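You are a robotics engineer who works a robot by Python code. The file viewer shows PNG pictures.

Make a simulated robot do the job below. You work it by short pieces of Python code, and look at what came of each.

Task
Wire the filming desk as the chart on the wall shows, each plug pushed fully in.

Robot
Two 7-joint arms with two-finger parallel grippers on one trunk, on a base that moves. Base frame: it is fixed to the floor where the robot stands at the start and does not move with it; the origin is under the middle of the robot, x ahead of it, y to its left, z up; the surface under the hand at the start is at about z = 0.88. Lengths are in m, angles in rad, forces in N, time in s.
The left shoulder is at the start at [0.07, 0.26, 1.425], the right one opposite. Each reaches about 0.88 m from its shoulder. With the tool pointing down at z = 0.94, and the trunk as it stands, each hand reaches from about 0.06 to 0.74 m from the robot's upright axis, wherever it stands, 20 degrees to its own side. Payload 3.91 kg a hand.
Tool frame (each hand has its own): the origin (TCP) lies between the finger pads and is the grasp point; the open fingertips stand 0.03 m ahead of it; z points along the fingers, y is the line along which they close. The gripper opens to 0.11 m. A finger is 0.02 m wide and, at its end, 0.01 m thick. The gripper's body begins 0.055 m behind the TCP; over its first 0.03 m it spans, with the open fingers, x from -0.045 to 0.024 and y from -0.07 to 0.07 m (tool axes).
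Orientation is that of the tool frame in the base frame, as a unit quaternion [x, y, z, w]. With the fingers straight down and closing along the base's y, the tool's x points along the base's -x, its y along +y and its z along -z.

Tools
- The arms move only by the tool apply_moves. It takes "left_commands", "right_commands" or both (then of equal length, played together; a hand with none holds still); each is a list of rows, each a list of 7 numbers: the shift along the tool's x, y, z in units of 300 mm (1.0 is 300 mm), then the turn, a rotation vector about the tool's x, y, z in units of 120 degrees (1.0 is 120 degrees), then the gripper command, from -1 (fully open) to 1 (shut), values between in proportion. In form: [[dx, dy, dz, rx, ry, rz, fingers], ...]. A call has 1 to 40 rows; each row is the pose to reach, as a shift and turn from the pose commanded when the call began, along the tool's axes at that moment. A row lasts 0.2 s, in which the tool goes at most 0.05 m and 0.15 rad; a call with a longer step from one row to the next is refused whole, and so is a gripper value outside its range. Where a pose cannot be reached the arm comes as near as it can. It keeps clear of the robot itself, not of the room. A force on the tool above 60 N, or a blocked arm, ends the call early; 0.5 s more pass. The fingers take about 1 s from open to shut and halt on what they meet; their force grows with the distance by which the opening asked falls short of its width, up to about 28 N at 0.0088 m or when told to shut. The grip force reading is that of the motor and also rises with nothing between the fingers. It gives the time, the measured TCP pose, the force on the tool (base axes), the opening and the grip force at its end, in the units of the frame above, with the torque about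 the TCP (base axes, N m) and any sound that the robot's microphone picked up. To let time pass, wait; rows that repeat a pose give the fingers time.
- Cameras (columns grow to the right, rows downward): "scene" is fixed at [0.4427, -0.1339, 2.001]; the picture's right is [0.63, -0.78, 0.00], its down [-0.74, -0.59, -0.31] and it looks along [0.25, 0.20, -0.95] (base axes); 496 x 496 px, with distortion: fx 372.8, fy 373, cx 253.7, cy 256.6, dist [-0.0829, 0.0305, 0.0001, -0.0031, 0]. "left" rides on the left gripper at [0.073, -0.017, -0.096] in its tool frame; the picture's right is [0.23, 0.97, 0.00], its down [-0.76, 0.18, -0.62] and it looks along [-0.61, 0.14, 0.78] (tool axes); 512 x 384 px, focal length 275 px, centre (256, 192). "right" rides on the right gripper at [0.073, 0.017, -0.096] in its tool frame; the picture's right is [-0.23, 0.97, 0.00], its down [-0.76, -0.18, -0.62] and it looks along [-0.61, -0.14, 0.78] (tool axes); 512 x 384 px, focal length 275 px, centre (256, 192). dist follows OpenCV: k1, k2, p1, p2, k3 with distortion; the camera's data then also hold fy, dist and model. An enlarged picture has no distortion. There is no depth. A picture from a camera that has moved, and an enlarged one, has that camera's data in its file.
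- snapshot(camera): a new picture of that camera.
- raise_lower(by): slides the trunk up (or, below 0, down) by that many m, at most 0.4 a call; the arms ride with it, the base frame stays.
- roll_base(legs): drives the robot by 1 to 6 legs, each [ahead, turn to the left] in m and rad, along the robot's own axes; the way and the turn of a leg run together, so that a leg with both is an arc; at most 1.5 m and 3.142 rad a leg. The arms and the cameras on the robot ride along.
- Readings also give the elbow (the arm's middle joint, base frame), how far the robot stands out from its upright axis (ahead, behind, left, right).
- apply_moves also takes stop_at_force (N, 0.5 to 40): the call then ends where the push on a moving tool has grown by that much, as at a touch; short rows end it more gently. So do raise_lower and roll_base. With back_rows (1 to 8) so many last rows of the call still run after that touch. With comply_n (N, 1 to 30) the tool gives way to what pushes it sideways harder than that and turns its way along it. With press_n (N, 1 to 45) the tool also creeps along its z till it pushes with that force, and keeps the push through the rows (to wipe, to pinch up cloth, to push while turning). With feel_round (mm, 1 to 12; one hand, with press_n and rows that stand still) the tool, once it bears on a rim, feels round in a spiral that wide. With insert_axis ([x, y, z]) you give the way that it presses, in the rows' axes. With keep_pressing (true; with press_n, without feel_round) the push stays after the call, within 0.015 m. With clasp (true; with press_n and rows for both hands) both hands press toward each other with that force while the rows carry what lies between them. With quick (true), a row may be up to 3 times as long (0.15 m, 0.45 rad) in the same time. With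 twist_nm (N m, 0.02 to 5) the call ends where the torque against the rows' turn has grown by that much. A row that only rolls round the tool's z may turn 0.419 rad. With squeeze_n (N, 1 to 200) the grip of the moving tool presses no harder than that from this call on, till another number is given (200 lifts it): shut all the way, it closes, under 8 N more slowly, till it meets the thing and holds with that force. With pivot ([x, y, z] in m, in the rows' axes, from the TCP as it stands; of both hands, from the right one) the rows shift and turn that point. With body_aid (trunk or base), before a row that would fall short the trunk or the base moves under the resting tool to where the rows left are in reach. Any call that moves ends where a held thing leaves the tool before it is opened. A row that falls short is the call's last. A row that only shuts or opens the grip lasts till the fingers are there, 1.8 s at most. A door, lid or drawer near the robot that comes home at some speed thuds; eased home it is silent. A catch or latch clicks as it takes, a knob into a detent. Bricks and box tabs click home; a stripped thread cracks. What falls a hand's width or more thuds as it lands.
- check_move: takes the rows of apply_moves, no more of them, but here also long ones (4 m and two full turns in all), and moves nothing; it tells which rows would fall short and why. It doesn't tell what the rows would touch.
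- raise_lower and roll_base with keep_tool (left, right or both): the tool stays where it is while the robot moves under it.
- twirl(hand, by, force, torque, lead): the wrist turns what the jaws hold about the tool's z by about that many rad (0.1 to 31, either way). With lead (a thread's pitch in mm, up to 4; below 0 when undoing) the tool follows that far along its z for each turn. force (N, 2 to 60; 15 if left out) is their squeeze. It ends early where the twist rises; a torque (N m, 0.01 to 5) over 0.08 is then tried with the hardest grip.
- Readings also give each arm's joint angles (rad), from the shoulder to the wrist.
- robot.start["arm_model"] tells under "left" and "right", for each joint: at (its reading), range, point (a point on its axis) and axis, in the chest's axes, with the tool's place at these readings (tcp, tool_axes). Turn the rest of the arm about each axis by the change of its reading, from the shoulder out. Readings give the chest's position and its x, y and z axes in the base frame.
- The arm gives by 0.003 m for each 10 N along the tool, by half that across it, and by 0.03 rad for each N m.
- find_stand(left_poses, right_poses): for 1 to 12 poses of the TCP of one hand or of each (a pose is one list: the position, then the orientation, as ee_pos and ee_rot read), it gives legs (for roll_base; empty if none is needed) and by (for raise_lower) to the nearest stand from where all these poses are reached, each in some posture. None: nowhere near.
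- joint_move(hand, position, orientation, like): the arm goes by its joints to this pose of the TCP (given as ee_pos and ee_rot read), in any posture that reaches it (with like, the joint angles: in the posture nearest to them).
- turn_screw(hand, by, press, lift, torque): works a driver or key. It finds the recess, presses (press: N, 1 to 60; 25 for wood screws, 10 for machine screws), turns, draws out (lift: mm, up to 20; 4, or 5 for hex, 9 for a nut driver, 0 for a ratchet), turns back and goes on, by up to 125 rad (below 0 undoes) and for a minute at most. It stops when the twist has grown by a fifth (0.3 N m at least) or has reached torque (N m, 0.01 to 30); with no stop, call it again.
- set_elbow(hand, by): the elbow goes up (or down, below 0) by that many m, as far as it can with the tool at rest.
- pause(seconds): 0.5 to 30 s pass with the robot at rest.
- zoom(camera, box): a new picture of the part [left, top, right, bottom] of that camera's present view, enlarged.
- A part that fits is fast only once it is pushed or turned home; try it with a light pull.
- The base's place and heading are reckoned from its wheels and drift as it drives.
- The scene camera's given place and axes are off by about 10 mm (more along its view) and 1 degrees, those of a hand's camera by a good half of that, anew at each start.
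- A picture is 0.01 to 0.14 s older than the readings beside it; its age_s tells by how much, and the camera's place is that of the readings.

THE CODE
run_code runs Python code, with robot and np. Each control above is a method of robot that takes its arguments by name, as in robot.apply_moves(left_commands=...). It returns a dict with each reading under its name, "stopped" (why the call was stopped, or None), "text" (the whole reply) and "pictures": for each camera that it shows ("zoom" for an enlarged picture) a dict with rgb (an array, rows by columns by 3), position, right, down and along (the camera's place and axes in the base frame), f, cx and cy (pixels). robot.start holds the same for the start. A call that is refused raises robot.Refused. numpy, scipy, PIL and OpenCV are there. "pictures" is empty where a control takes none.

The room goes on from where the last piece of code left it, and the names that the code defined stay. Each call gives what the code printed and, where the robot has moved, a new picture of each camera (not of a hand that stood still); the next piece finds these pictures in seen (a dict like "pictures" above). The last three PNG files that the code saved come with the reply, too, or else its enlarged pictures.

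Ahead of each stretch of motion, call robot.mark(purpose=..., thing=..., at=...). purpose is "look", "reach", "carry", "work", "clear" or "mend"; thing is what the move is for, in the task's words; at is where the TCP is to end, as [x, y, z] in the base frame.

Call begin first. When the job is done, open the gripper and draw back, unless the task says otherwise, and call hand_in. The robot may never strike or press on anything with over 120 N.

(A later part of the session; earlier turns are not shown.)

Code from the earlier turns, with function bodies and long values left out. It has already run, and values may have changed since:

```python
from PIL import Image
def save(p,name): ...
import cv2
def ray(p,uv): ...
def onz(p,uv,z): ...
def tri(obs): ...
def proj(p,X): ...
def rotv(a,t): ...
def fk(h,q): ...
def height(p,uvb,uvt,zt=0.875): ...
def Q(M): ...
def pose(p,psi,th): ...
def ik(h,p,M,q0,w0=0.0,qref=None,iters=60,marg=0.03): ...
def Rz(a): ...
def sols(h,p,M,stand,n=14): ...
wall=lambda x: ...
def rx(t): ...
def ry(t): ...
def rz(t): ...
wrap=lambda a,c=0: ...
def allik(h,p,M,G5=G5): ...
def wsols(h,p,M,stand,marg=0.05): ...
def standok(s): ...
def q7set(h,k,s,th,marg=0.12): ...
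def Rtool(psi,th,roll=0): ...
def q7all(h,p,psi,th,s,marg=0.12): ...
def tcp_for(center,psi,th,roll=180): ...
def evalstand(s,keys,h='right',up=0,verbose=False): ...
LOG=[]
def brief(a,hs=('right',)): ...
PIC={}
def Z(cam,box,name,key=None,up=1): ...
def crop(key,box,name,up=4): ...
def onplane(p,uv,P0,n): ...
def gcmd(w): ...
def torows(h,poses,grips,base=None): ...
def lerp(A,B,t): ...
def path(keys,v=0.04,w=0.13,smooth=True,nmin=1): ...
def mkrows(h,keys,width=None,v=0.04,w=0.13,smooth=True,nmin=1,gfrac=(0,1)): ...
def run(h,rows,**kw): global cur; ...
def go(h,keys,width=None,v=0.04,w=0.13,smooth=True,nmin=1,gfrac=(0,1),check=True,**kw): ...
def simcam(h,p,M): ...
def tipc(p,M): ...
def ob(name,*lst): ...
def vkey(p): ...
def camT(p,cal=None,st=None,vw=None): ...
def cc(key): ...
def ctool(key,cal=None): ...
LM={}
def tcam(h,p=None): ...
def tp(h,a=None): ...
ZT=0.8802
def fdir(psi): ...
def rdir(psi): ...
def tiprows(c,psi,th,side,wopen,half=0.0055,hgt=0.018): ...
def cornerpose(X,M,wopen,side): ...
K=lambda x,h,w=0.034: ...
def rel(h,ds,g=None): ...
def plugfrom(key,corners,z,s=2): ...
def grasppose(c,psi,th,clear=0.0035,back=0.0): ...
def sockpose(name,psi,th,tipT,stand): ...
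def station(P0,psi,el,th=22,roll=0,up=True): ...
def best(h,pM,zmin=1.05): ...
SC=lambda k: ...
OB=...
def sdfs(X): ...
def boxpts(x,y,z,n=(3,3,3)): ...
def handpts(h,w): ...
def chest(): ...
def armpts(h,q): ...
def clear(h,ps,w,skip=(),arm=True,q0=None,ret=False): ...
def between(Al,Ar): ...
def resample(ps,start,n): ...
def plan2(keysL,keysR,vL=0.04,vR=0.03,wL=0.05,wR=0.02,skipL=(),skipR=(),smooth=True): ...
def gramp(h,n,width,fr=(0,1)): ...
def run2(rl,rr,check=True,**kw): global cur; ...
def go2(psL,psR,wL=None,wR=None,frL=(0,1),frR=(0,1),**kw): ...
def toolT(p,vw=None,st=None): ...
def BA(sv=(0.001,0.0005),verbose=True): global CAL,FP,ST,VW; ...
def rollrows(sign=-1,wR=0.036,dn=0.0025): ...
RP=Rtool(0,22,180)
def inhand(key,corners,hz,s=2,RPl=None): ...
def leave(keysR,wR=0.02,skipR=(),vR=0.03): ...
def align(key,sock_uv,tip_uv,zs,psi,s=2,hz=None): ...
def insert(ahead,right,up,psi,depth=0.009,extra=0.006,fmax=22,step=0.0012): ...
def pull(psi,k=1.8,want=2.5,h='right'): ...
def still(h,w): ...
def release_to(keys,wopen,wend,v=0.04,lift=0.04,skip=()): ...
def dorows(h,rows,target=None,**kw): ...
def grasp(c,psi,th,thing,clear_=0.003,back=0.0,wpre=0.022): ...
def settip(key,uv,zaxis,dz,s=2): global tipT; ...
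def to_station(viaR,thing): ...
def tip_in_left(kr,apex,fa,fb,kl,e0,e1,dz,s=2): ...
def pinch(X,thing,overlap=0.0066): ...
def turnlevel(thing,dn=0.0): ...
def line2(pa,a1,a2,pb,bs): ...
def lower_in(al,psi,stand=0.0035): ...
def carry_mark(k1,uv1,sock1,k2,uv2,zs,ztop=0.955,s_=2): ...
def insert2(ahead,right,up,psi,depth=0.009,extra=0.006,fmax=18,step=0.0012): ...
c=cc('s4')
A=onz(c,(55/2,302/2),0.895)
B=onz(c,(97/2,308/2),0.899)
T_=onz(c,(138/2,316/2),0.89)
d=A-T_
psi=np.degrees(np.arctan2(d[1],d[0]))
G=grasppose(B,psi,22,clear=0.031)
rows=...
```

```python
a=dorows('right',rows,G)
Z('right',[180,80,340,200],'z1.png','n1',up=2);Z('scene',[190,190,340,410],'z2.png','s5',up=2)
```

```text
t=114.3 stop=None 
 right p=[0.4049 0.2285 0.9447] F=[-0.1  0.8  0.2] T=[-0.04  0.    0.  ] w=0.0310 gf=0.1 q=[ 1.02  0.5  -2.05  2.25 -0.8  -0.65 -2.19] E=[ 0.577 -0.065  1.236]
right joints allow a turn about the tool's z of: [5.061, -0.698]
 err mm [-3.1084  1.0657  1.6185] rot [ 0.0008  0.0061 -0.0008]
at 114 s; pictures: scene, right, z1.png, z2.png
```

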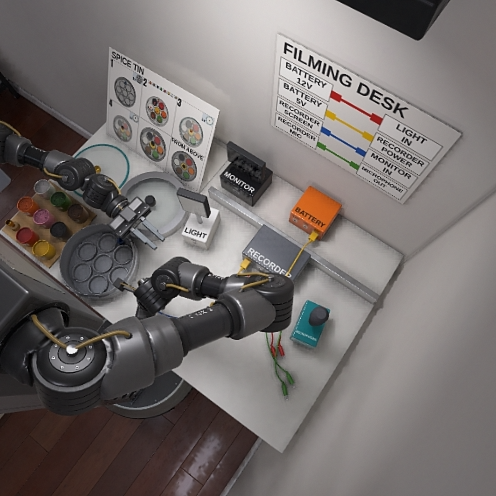

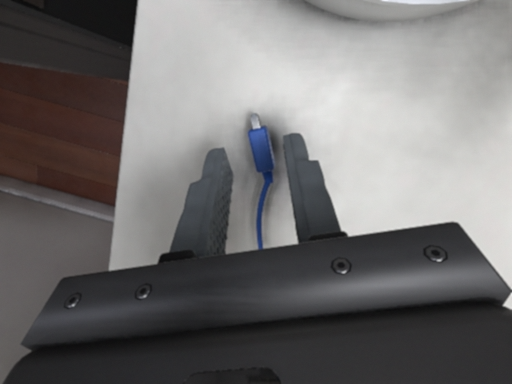

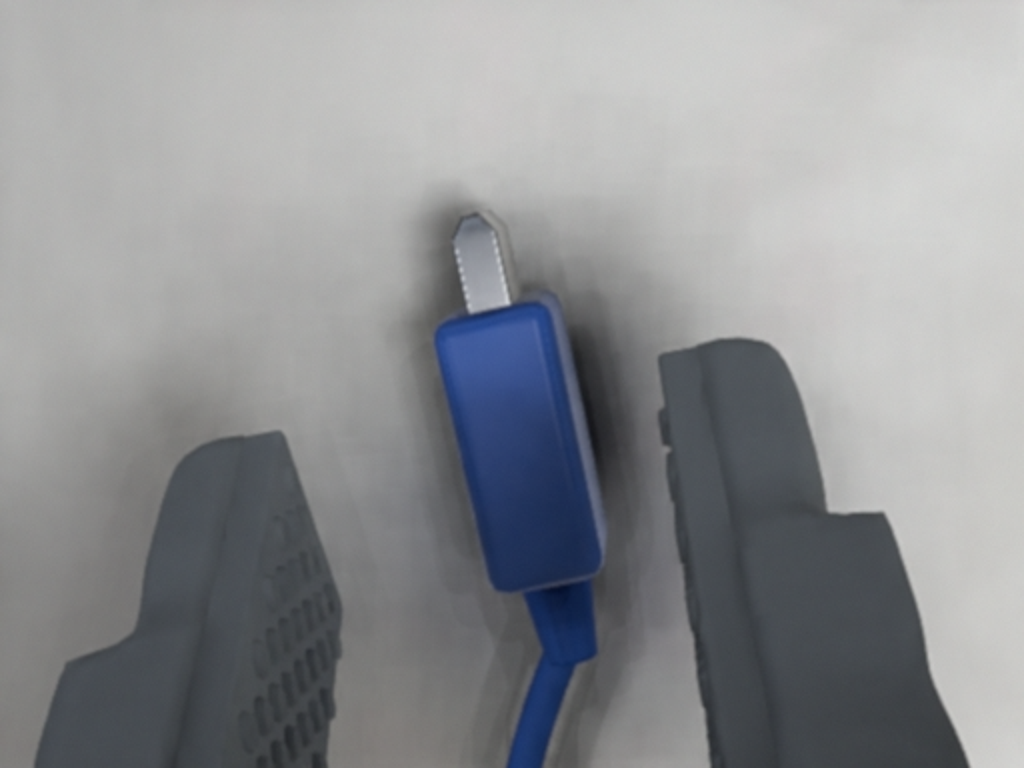

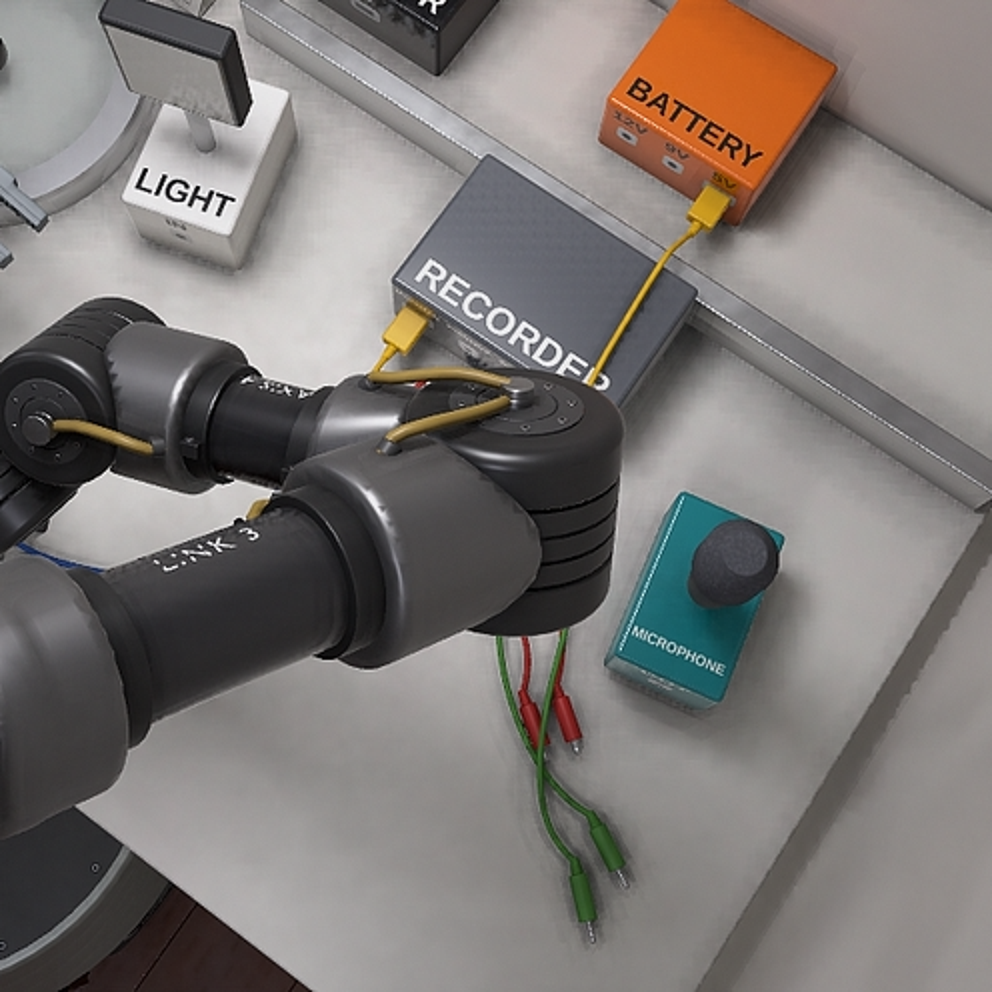

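```python
c,psi=plugfrom('n1',[(432,325),(549,299),(603,571),(496,596)],0.8982)
a=grasp(c,psi,22,"blue cable's other plug")
Z('right',[200,90,340,195],'z1.png','n2',up=2)
```

```text
centre [0.3998 0.2391 0.8982] len 0.02700506624406243 wid 0.0114500715854059 psi 120.82501810783913
t=116.2 stop=None 
 right p=[0.4071 0.2298 0.9157] F=[0.2 0.2 0.8] T=[ 0.01 -0.01  0.  ] w=0.0106 gf=28.4 q=[ 0.96  0.51 -2.05  2.15 -0.74 -0.64 -2.32] E=[ 0.565 -0.067  1.22 ]
right joints allow a turn about the tool's z of: [5.411, -0.698]
 err mm [ 1.1974 -0.7338  0.8474] rot [-0.0017  0.0017 -0.0028]
at 116 s; pictures: scene, right, z1.png
```

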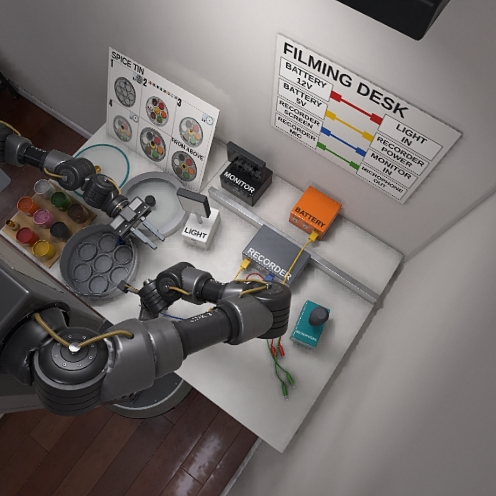

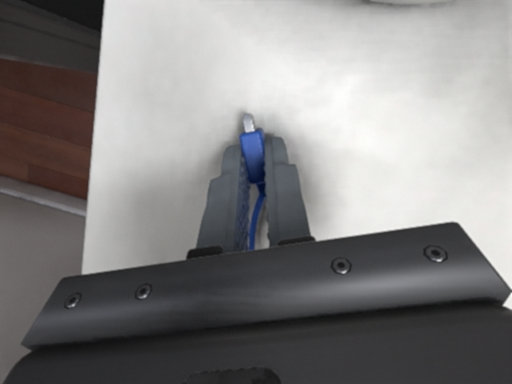

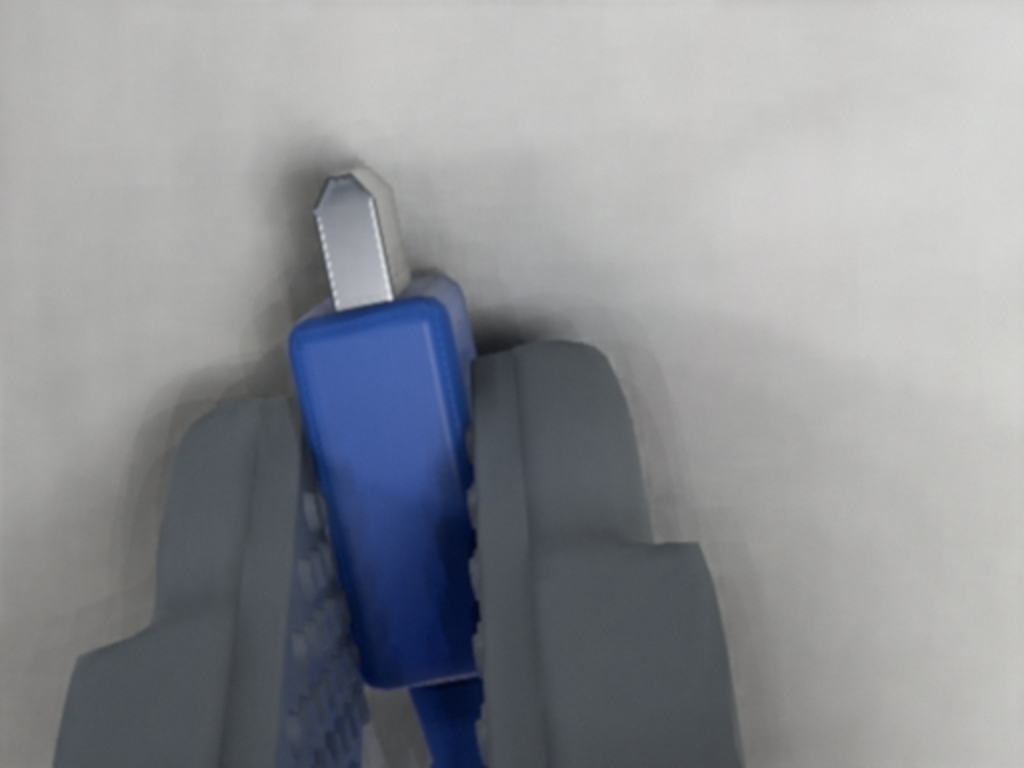

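```python
settip('n2',(339,177),ZT+0.0096,0.0058)
p,M=tp('right')
a=to_station([(p+[0.02,-0.025,0.05],Rtool(114,25,180)),(np.array([0.51,0.17,1.03]),Rtool(96,31,180))],"blue plug")
Z('right',[190,60,330,200],'z1.png','n3',up=2);Z('left',[195,90,315,180],'z2.png','n4',up=2)
```

```text
tip in plug frame [ 0.0347 -0.0001 -0.0257] tilt 21.987056383026776
right clear mm: table 16(r0,p31) wall 47(r7,p173) tin 66(r0,p35) caps 80(r0,p173) light 105(r7,p31) | ikerr 0.0000 q [ 1.22  0.95 -1.87  2.26 -0.62 -0.31 -2.07] E [ 0.524 -0.201  1.336]
left clear mm: tin 19(r7,p164) lid 37(r7,p164) head 57(r6,p73) table 68(r7,p164) light 68(r7,p163) | ikerr 0.0000 q [ 0.71  0.38 -1.55  1.72 -0.22  0.12  0.67] E [0.477 0.722 1.153]
between arms mm [77. 75. 72. 75. 75. 56. 41. 25.]
t=118.4 stop=None 
 left p=[0.5503 0.2472 1.0286] F=[-0.9 -0.2 -0.2] T=[ 0.01 -0.02  0.  ] w=0.0203 gf=0.0 q=[ 0.7   0.38 -1.54  1.72 -0.23  0.13  0.66] E=[0.478 0.722 1.151]
 right p=[0.5495 0.1724 1.0414] F=[ 1.1  0.  -0.1] T=[0.02 0.   0.03] w=0.0106 gf=27.8 q=[ 1.21  0.95 -1.86  2.27 -0.63 -0.32 -2.06] E=[ 0.525 -0.198  1.334]
left joints allow a turn about the tool's z of: [4.014, -2.618] |right joints allow a turn about the tool's z of: [5.061, -0.873] chest z 1.4286
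left err mm [ 0.805  -0.9839 -0.5246] rot [ 0.0021 -0.0014 -0.004 ]
right err mm [-0.3656  1.3949  0.9842] rot [ 0.0038 -0.0044 -0.0009]
at 118 s; pictures: scene, right, left, z1.png, z2.png
```

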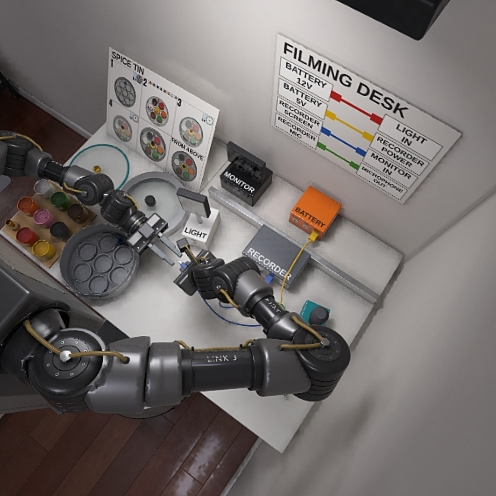

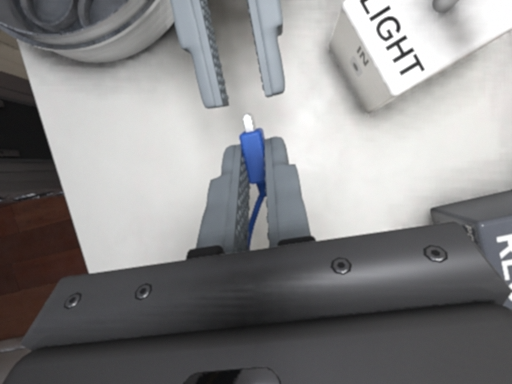

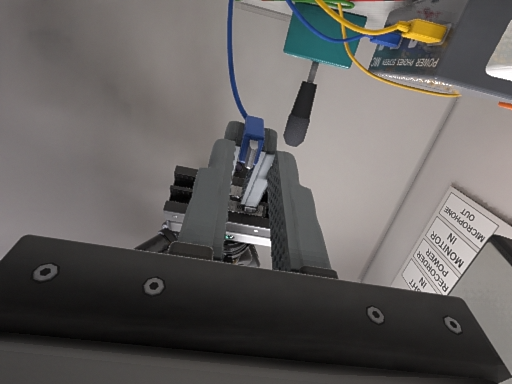

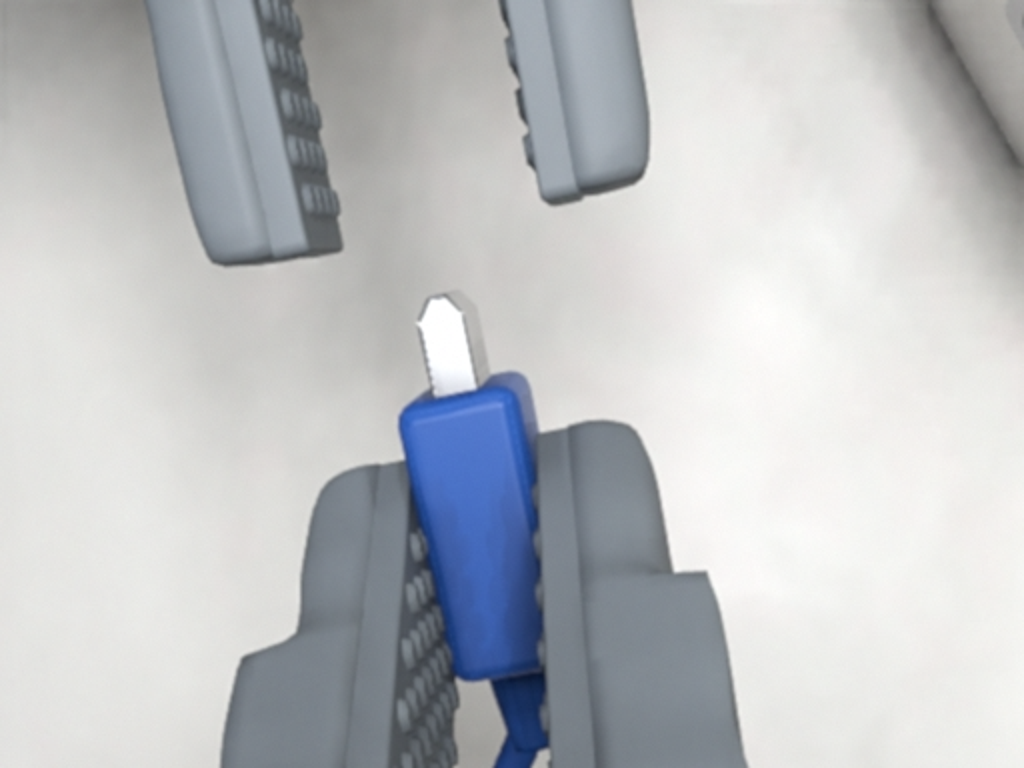

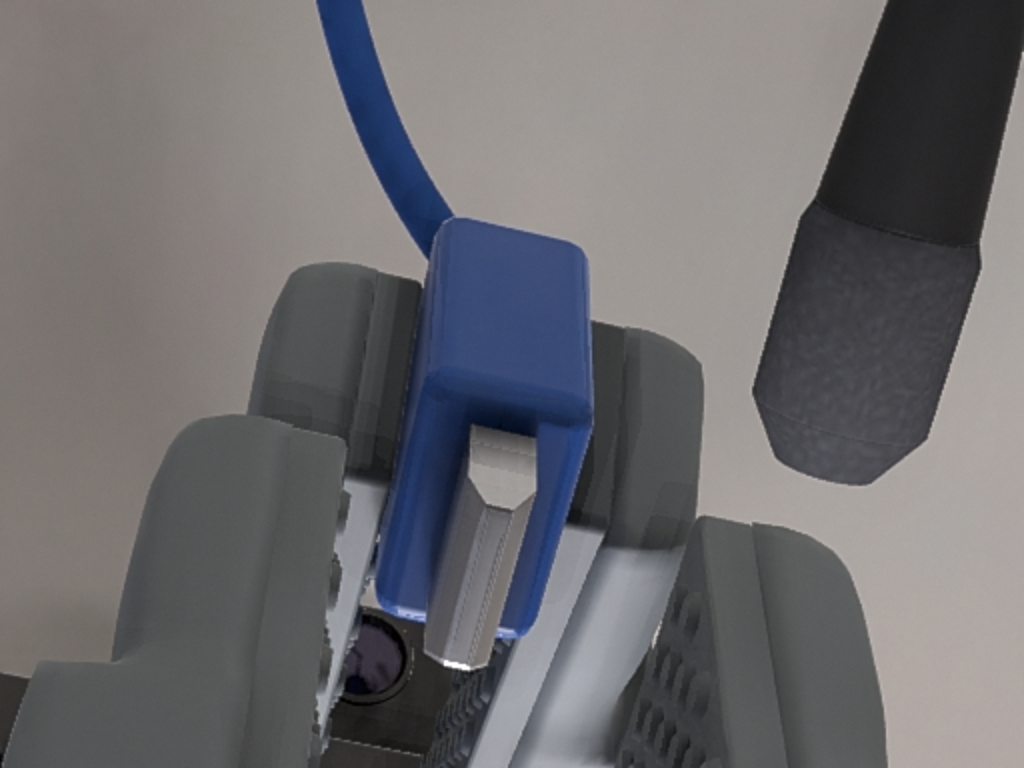

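```python
X=tip_in_left('n3',(440,298),(545,197),(307,249),'n4',(500,508),(455,663),0.0058)
assert abs(X[0])<0.004 and abs(X[1])<0.004 and 0.032<X[2]<0.045
a=pinch(X,"blue plug",overlap=0.0063)
Z('right',[200,70,320,190],'z3.png','n5')
if 0.0028<a['left_width']<0.0045:
    a=turnlevel("blue plug",dn=0.0015)
    Z('right',[200,70,320,190],'z1.png','n6',up=2);Z('left',[195,90,315,180],'z2.png','n7',up=2)
```

```text
gap 0.0066 lateral(right cam) -0.0005 tip in left [-0.0026 -0.0002  0.0368] by poses [-0.0012 -0.001   0.0363] apex [ 0.0346 -0.0003 -0.0199]
t=119.9 stop=None 
 left p=[0.5496 0.2358 1.0284] F=[-0.2 -0.4 -0.4] T=[ 0.04 -0.02 -0.01] w=0.0034 gf=27.7 q=[ 0.7   0.35 -1.54  1.7  -0.23  0.11  0.66] E=[0.477 0.71  1.147]
left joints allow a turn about the tool's z of: [4.014, -2.618]
t=119.9 stop=None 
 right p=[0.5493 0.1725 1.0417] F=[0.5 0.  1.3] T=[ 0.03 -0.01  0.03] w=0.0106 gf=28.0 q=[ 1.21  0.95 -1.86  2.27 -0.63 -0.31 -2.06] E=[ 0.525 -0.198  1.334]
t=123.1 stop=None 
 left p=[0.5501 0.2353 1.0284] F=[ 1.1  0.3 -0.2] T=[ 0.03 -0.02  0.07] w=0.0034 gf=28.4 q=[ 0.53  0.32 -1.24  1.69 -0.5   0.08  2.11] E=[0.436 0.7   1.114]
 right p=[0.5499 0.1716 1.0381] F=[-1.3  0.7  0.5] T=[0.02 0.01 0.04] w=0.0189 gf=27.7 q=[ 1.2   0.95 -1.86  2.27 -0.62 -0.31 -2.07] E=[ 0.524 -0.201  1.333]
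left joints allow a turn about the tool's z of: [5.585, -1.047] |right joints allow a turn about the tool's z of: [5.061, -0.873] chest z 1.4281
at 123 s; pictures: scene, right, left, z3.png, z1.png, z2.png
```

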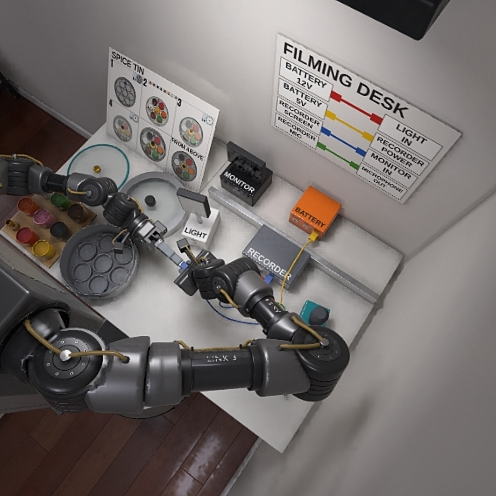

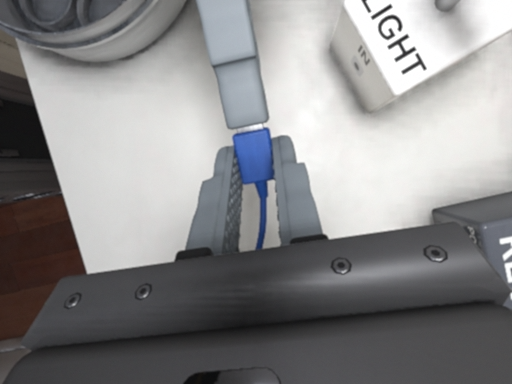

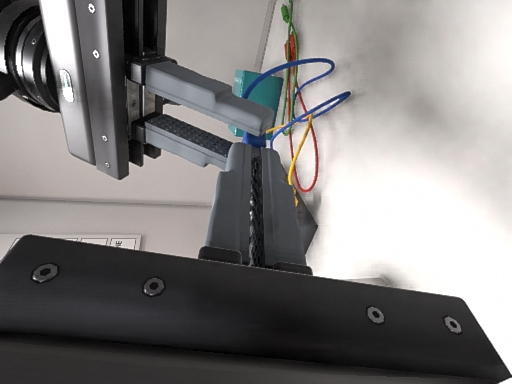

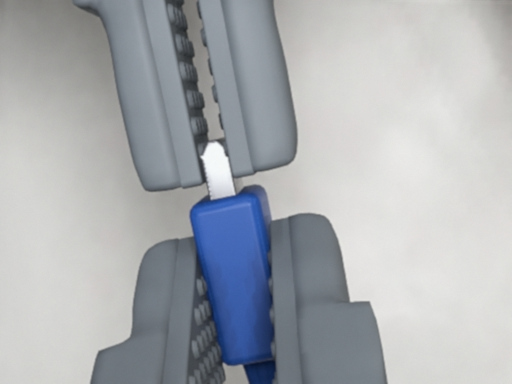

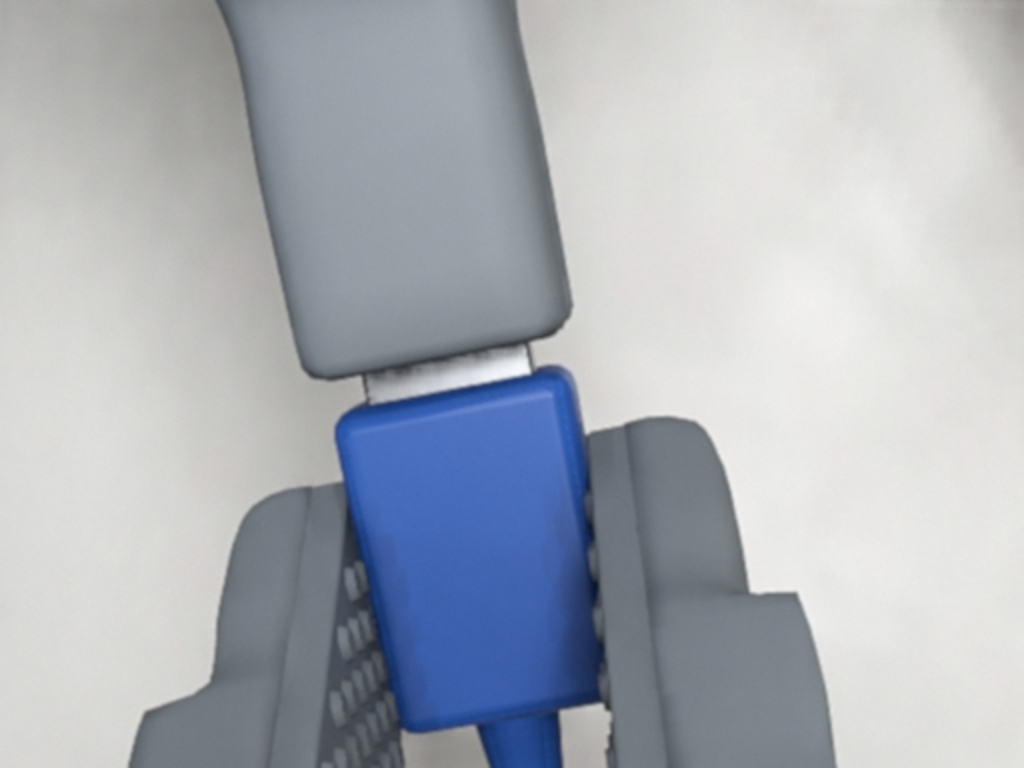

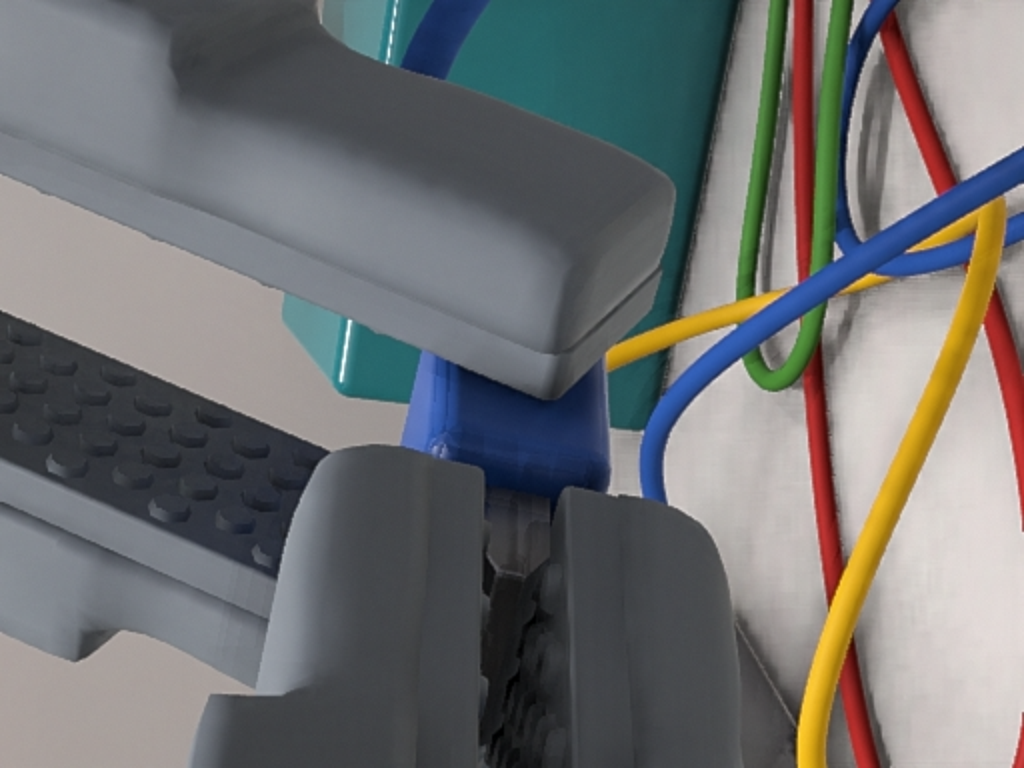

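```python
tipT=RP.T@np.array([0.0347,0,-0.0222])
def tippose(X,psi,th=22):
    M=Rtool(psi,th,180);return (np.array(X,float)-M@tipT,M)
T=tippose([0.8325,0.264,0.946],40)
rl,rr,ps=leave([tippose([0.64,0.15,1.02],62,26),tippose([0.77,0.165,1.0],45,22),tippose([0.822,0.225,0.965],40),T])
print(robot.check_move(left_commands=rl,right_commands=rr)['text'])
_,q=clear('right',ps,0.019,ret=True)
clear('right',[tippose([0.844,0.2645,0.946],40)],0.019,q0=q,skip=('mon','rail'))
OBs=dict(OB)
for k in('mon','screen'):OB[k]=(OB[k][0],OB[k][1]+0.033,OB[k][2]+0.002)+OB[k][3:]
clear('right',path([tippose([0.877,0.266,0.946],40),tippose([0.866,0.263,0.948],3.7),tippose([0.877,0.263,0.921],3.7),tippose([0.89,0.263,0.921],3.7)],smooth=False),0.019,q0=q,skip=('mon','table'))
OB=OBs
```

```text
right clear mm: head -3(r14,p168) rail 7(r14,p1) mon 14(r14,p35) light 26(r13,p17) screen 28(r14,p164) | ikerr 0.0000 q [ 1.26  0.38 -1.8   1.35 -0.79 -0.32 -1.34] E [ 0.63  -0.014  1.31 ]
left clear mm: tin 33(r14,p164) light 42(r0,p73) lid 48(r14,p164) head 49(r7,p73) jars 77(r0,p173) | ikerr 0.0001 q [ 0.69  0.53 -1.46  1.83 -0.3   0.16  0.67] E [0.459 0.774 1.168]
between arms mm [ 12.  27.  43.  63.  87. 101. 112. 126. 136. 143. 141. 141. 142. 143. 144.]
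every row is in reach
right clear mm: head -3(r14,p168) rail 7(r14,p1) mon 15(r14,p35) light 26(r13,p17) screen 28(r14,p164) | ikerr 0.0000 q [ 1.26  0.38 -1.8   1.35 -0.79 -0.32 -1.34] E [ 0.63  -0.014  1.31 ]
right clear mm: head 5(r0,p168) screen 18(r0,p164) pole 36(r0,p56) light 39(r0,p16) table 56(r0,p1) | ikerr 0.0000 q [ 1.26  0.36 -1.8   1.3  -0.78 -0.29 -1.36] E [ 0.632 -0.007  1.311]
right clear mm: head -5(r4,p168) screen 10(r6,p164) rail 18(r5,p45) light 37(r5,p65) board 46(r6,p147) | ikerr 0.0001 q [ 1.18  0.15 -1.69  0.96 -0.9  -0.47 -0.88] E [0.63  0.073 1.28 ]
at 123 s; pictures: scene
```

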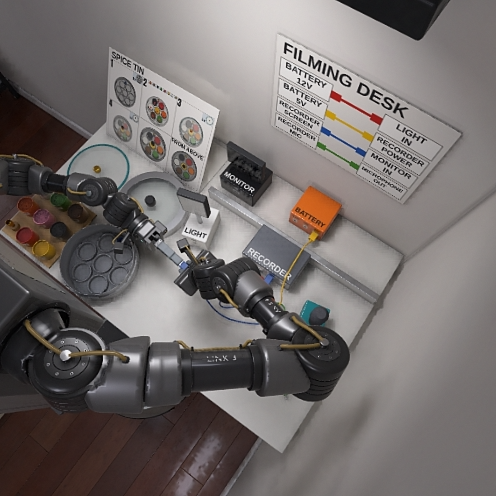

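```python
a0=[a for a in LOG if abs(a['clock']-108.8)<0.2][-1]
C=np.array(a0['chest position']);B=Rz(a0['robot x, y, heading'][2]);t,Rr,pts,axs=fk('right',a0['right_joint angles']);W=pts@B.T+C;Ax=axs@B.T
c=cc('n0');print('W5,W6 px',proj(c,W[4])*2,proj(c,W[5])*2,'axis6',Ax[5],'view',(W[5]-c['position'])/np.linalg.norm(W[5]-c['position']))
tz=B@Rr[:,2];n=np.cross(Ax[5],tz)
for uv in [(380,160),(495,255),(603,150),(490,45),(560,225),(640,110),(525,10),(665,85)]:
    X=onplane(c,np.array(uv)/2,W[5],n)-W[5];print(uv,'along6 %.3f  along tool z %.3f'%(X@Ax[5],X@tz))
tt=B@t+C;Mt=B@Rr;n=Mt[:,1]
print('camera',[Mt.T@(onplane(c,np.array(uv)/2,tt+0.017*n,n)-tt) for uv in [(722,77),(762,97),(750,128),(715,146),(677,122)]])
```

```text
W5,W6 px [382.0048 266.1635] [495.5069 152.7561] axis6 [0.808  0.4773 0.3454] view [ 0.4842 -0.8427  0.2354]
(380, 160) along6 -0.036  along tool z -0.036
(495, 255) along6 0.032  along tool z -0.035
(603, 150) along6 0.032  along tool z 0.029
(490, 45) along6 -0.035  along tool z 0.034
(560, 225) along6 0.042  along tool z -0.007
(640, 110) along6 0.031  along tool z 0.051
(525, 10) along6 -0.034  along tool z 0.055
(665, 85) along6 0.031  along tool z 0.065
camera [array([ 0.0645,  0.017 , -0.1052]), array([ 0.0865,  0.017 , -0.101 ]), array([ 0.0943,  0.017 , -0.1139]), array([ 0.0885,  0.017 , -0.1291]), array([ 0.0653,  0.017 , -0.1314])]
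at 123 s; pictures: none, as the robot has not moved
```

```python
def handpts(h,w):
    P_=[];sg=-1 if h=='left' else 1
    for s in(-1,1):
        P_.append(boxpts((-.01,.01),(s*w/2,s*(w/2+.011)),(0.012,0.03),(2,2,2)));P_.append(boxpts((-.011,.011),(s*w/2,s*(w/2+.017)),(-.055,0.011),(2,2,5)))
    hw=max(0.058,w/2+0.02)
    P_.append(boxpts((-.045,.024),(-hw,hw),(-.088,-.055),(6,9,2)))
    A=np.concatenate(P_);r=np.zeros(len(A))
    B=np.array([[0.079,sg*0.017,-0.115],[0.05,sg*0.012,-0.115],[0,0,-0.115],[0,0,-0.15],[0,0,-0.19]]);rb=np.array([0.025,0.018,0.044,0.042,0.05])
    return np.r_[A,B],np.r_[r,rb]
T=tippose([0.834,0.2645,0.946],48)
rl,rr,ps=leave([tippose([0.64,0.15,1.02],66,26),tippose([0.77,0.165,1.0],52,22),tippose([0.824,0.222,0.965],48),T])
robot.mark(purpose="carry",thing="blue plug to MONITOR IN",at=T[0].tolist())
a=run2(rl,rr);print(1000*(tp('right')[0]-T[0]))
Z('right',[200,0,400,150],'z1.png','o1',up=2)
```

```text
right clear mm: rail 7(r13,p1) mon 9(r13,p35) head 13(r13,p74) light 31(r12,p17) screen 36(r13,p164) | ikerr 0.0000 q [ 1.26  0.38 -1.81  1.31 -0.77 -0.23 -1.5 ] E [ 0.63  -0.016  1.312]
left clear mm: tin 37(r13,p164) light 42(r0,p73) head 49(r6,p73) lid 52(r13,p164) jars 77(r0,p173) | ikerr 0.0001 q [ 0.69  0.53 -1.46  1.83 -0.3   0.16  0.67] E [0.459 0.774 1.168]
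between arms mm [ 12.  30.  49.  76. 101. 111. 127. 140. 152. 154. 156. 156. 154. 154.]
t=126.8 stop=None 
 left p=[0.5525 0.3068 1.0495] F=[ 0.2 -0.4  0.4] T=[ 0.02  0.03 -0.03] w=0.0201 gf=0.1 q=[ 0.69  0.53 -1.45  1.83 -0.31  0.16  0.66] E=[0.459 0.775 1.169]
 right p=[0.8107 0.2393 0.9695] F=[ 0.4 -0.6 -0.4] T=[0.   0.02 0.03] w=0.0186 gf=27.8 q=[ 1.26  0.38 -1.8   1.32 -0.78 -0.24 -1.5 ] E=[ 0.631 -0.015  1.311]
left joints allow a turn about the tool's z of: [3.84, -2.443] |right joints allow a turn about the tool's z of: [6.283, -1.92] chest z 1.4286
[-0.5304 -0.0451 -0.1587]
at 127 s; pictures: scene, right, left, z1.png
```

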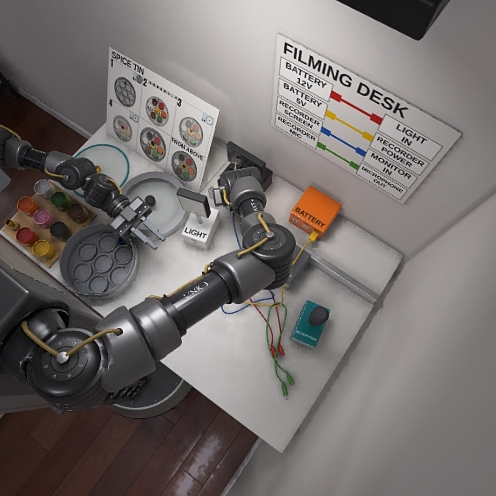

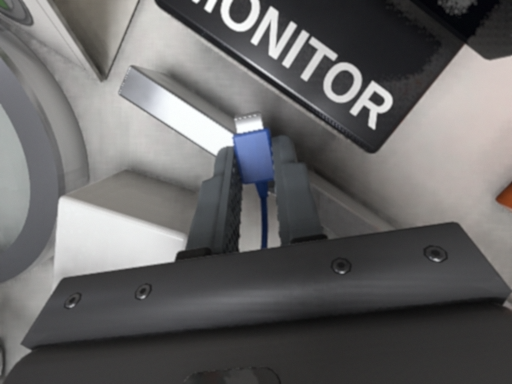

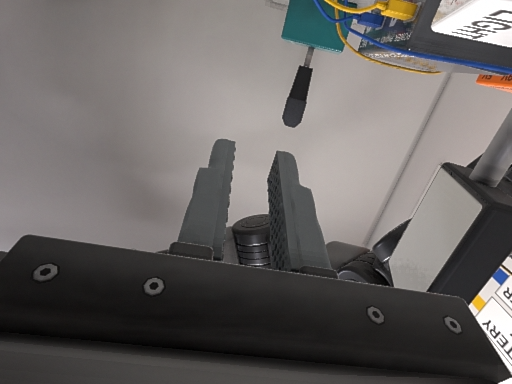

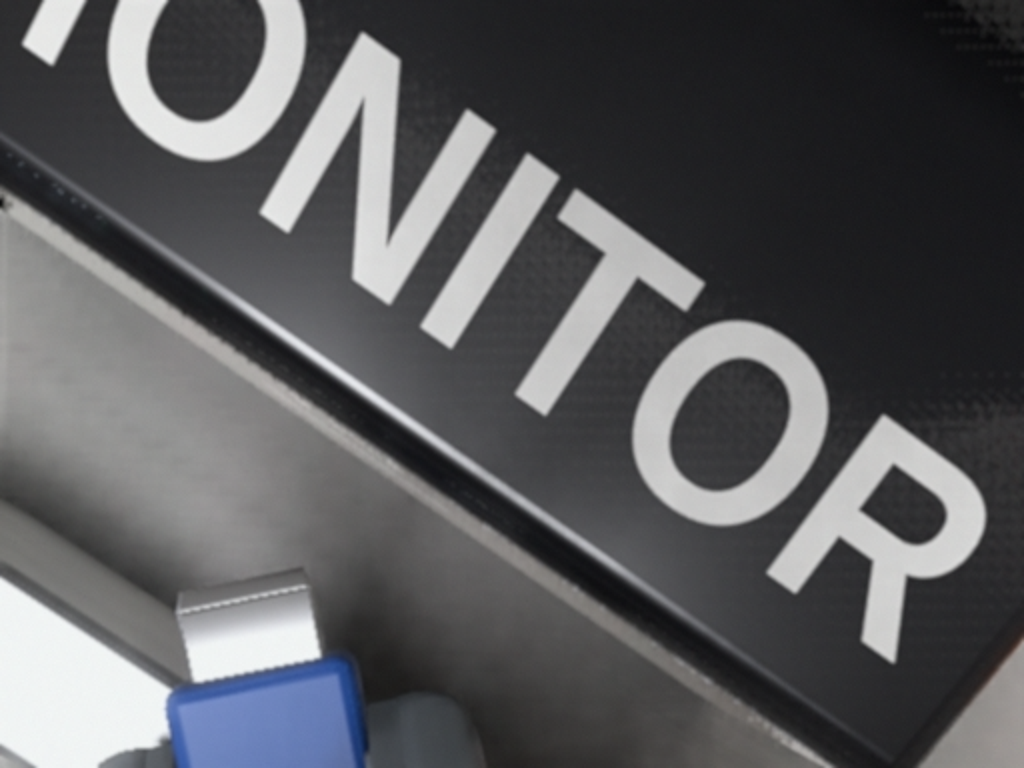

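```python
crop('s3',(130,115,340,290),'z1.png',5)
c=cc('o1');I=[onz(c,np.array(u)/2,0.955) for u in [(420,327),(451,350)]];Mb=onz(c,(53/2,67/2),0.955);Rb=onz(c,(894/2,664/2),0.955);d=Mb-Rb
print(I,Mb,Rb,np.degrees(np.arctan2(-d[0],d[1])))
print('face',[onz(c,np.array(u)/2,0.951) for u in [(20,212),(400,463),(820,752)]],'bottom',[onz(c,np.array(u)/2,0.883) for u in [(20,232),(400,480),(800,758)]])
p,M=tcam('right',PIC['o1']);print('tip corner',onz(c,(303/2,570/2),(p+M@tipT)[2]),p+M@tipT)
```

```text
[array([0.8616, 0.2629, 0.955 ]), array([0.8617, 0.2595, 0.955 ])] [0.8594 0.3009 0.955 ] [0.8645 0.2099 0.955 ] 3.1780767131751326
face [array([0.8485, 0.2985, 0.951 ]), array([0.8517, 0.2575, 0.951 ]), array([0.8547, 0.2084, 0.951 ])] bottom [array([0.8471, 0.3187, 0.883 ]), array([0.8522, 0.258 , 0.883 ]), array([0.8561, 0.1882, 0.883 ])]
tip corner [0.8382 0.2594 0.9448] [0.8332 0.2637 0.9448]
at 127 s; pictures: z1.png
```

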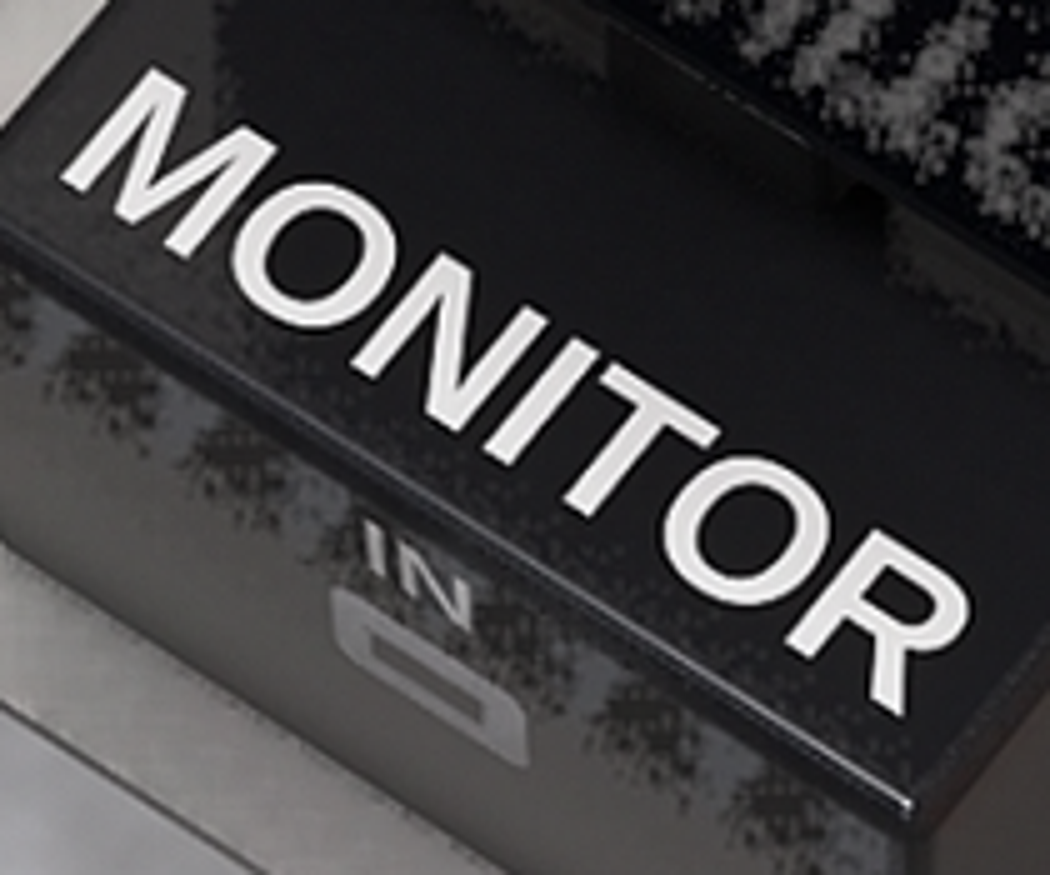

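```python
c=cc('s3');U=lambda u,v:(130+u/5,115+v/5)
Is=onz(c,U(497,458),0.955);Ss=onz(c,U(429,677),0.9207);f=fdir(3.5);s=rdir(3.5)
print(Is,Ss,'socket rel. I: ahead %.4f right %.4f'%((Ss-Is)@f,(Ss-Is)@s),onz(c,U(188,261),0.955),onz(c,U(904,718),0.955))
MOFF=((Ss-Is)@f,(Ss-Is)@s)
p,M=tp('right')
robot.mark(purpose="work",thing="monitor (slide it back so that the plug fits behind the rail)",at=(p+f*0.047).tolist())
ds=[f*x for x in [0.005,0.01]+list(np.arange(0.0135,0.0505,0.004))]
a=run('right',rel('right',ds),stop_at_force=13);print('travel',(tp('right')[0]-p)@f,(tp('right')[0]-p)@s)
Z('right',[200,0,400,150],'z1.png','o2',up=2);Z('scene',[200,130,283,213],'z2.png','s6',up=2)
```

```text
[0.8586 0.2599 0.955 ] [0.8475 0.2616 0.9207] socket rel. I: ahead -0.0109 right -0.0023 [0.8561 0.2997 0.955 ] [0.8618 0.2081 0.955 ]
t=128.7 stop=stopped in row 7 (right hand): the force on the tool changed by as much as was asked; the commanded pose now lies on the row's line, as far along as the tool got 
 right p=[0.8253 0.2399 0.9676] F=[-1.4 -0.3 -0.7] T=[-0.02  0.08  0.02] w=0.0186 gf=28.0 q=[ 1.27  0.35 -1.8   1.23 -0.78 -0.18 -1.54] E=[ 0.635 -0.006  1.311]
right joints allow a turn about the tool's z of: [6.283, -1.92] |stopped in row 7 (right hand): the force on the tool changed by as much as was asked; the commanded pose now lies on the row's line, as far along as the tool got
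travel 0.015705447214965106 0.0005664169538988376
at 129 s; pictures: scene, right, z1.png, z2.png
```

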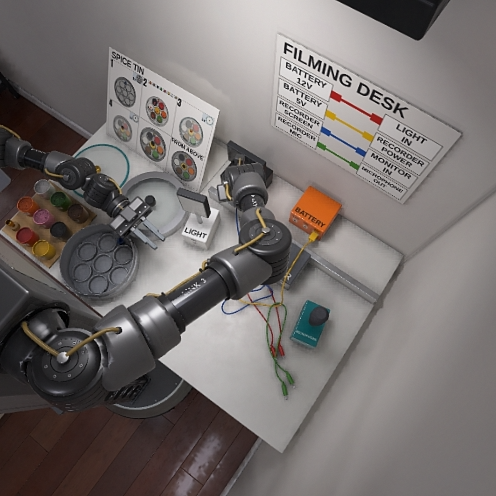

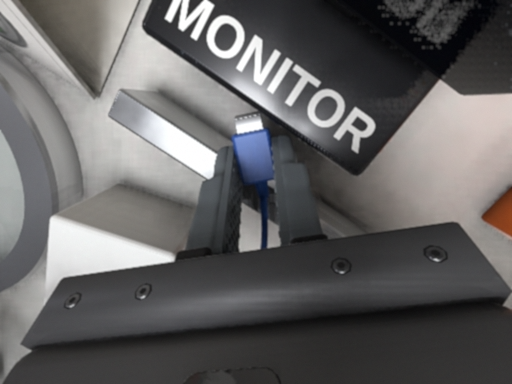

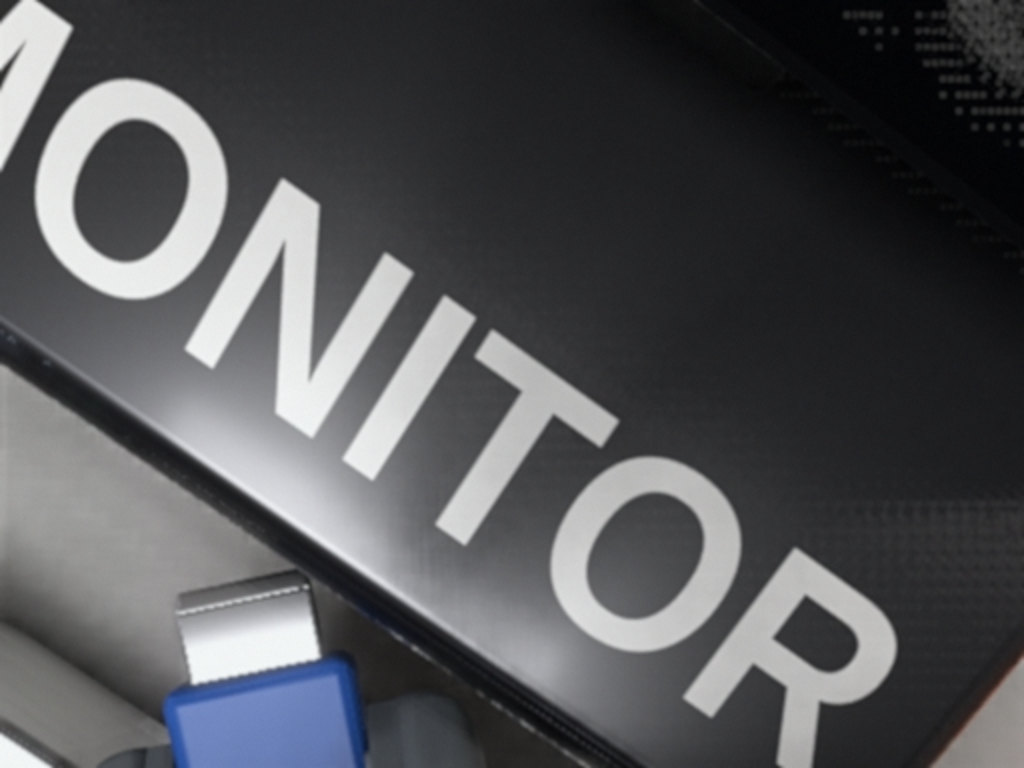

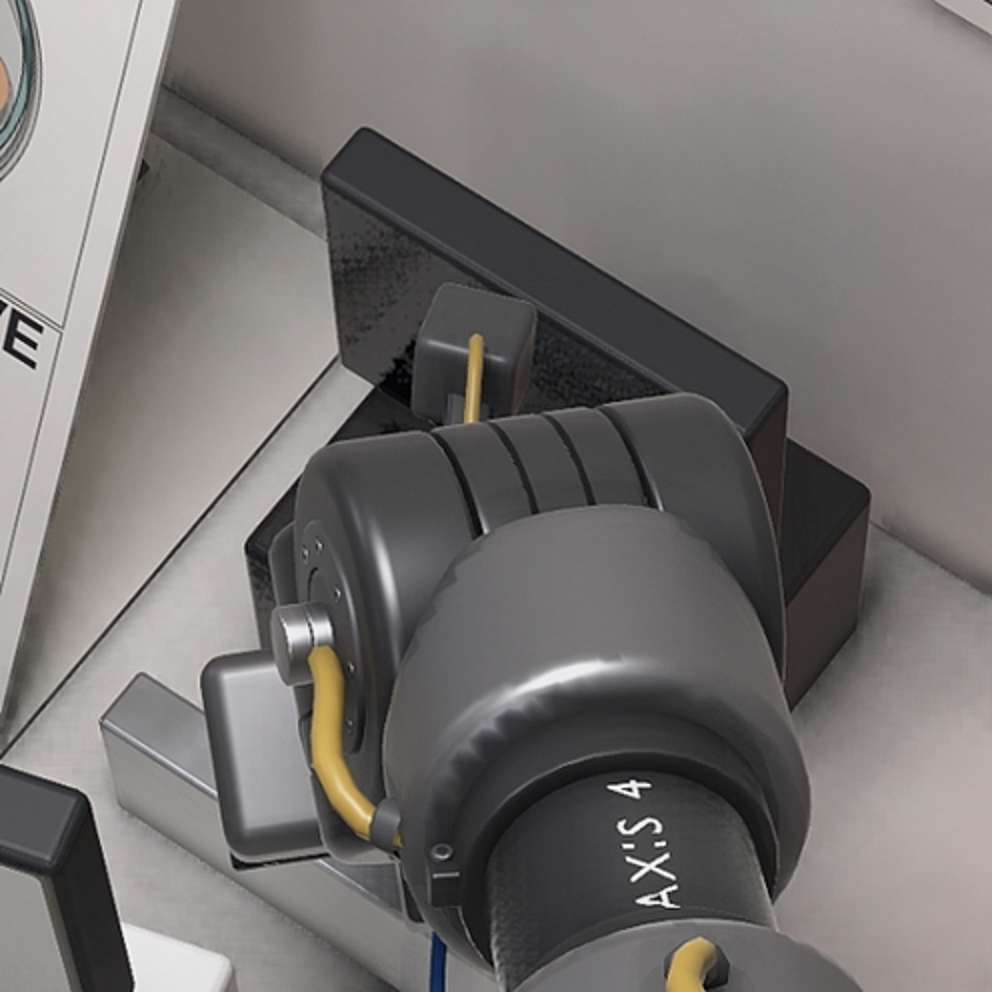

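```python
c=cc('o2');print([onz(c,np.array(u)/2,0.955) for u in [(342,459),(374,482),(711,719),(281,177)]])
c=cc('o1');print([onz(c,np.array(u)/2,0.955) for u in [(420,327),(451,350),(796,596),(362,31)]])
print('scene rear corner now',onz(cc('s6'),(869/2,488/2),0.955),'before',onz(cc('s3'),(866/2,257/2),0.955))
print('screen corner now',onz(cc('s6'),(787/2,385/2),1.068),'before',onz(cc('s3'),(783/2,152/2),1.068))
def warpdiff(k1,k2,name,up=2):
    a,b=PIC[k1],PIC[k2];H,W_=a['rgb'].shape[:2];u,v=np.meshgrid(np.arange(W_)+.5,np.arange(H)+.5)
    d=((u-a['cx'])/a['f'])[...,None]*a['right']+((v-a['cy'])/a['f'])[...,None]*a['down']+a['along'];z=d@b['along']
    mu=(b['cx']+b['f']*(d@b['right'])/z-.5).astype('f4');mv=(b['cy']+b['f']*(d@b['down'])/z-.5).astype('f4')
    w=cv2.remap(b['rgb'],mu,mv,cv2.INTER_CUBIC);g=lambda x:cv2.cvtColor(x,cv2.COLOR_RGB2GRAY)
    im=np.dstack([g(a['rgb']),g(w),g(w)]);Image.fromarray(im).resize((W_*up,H*up),Image.BICUBIC).save(name)
warpdiff('s6','z3','z1.png')
Z('right',[380,0,512,200],'z2.png','o3',up=2);Z('right',[40,0,240,150],'z3.png','o4',up=2)
```

```text
[array([0.8631, 0.2624, 0.955 ]), array([0.8632, 0.2589, 0.955 ]), array([0.8654, 0.2204, 0.955 ]), array([0.8782, 0.2805, 0.955 ])]
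[array([0.8616, 0.2629, 0.955 ]), array([0.8617, 0.2595, 0.955 ]), array([0.8637, 0.2211, 0.955 ]), array([0.8767, 0.2807, 0.955 ])]
scene rear corner now [0.9646 0.2061 0.955 ] before [0.9616 0.2055 0.955 ]
screen corner now [0.9172 0.2027 1.068 ] before [0.9148 0.2025 1.068 ]
at 129 s; pictures: z1.png, z2.png, z3.png
```

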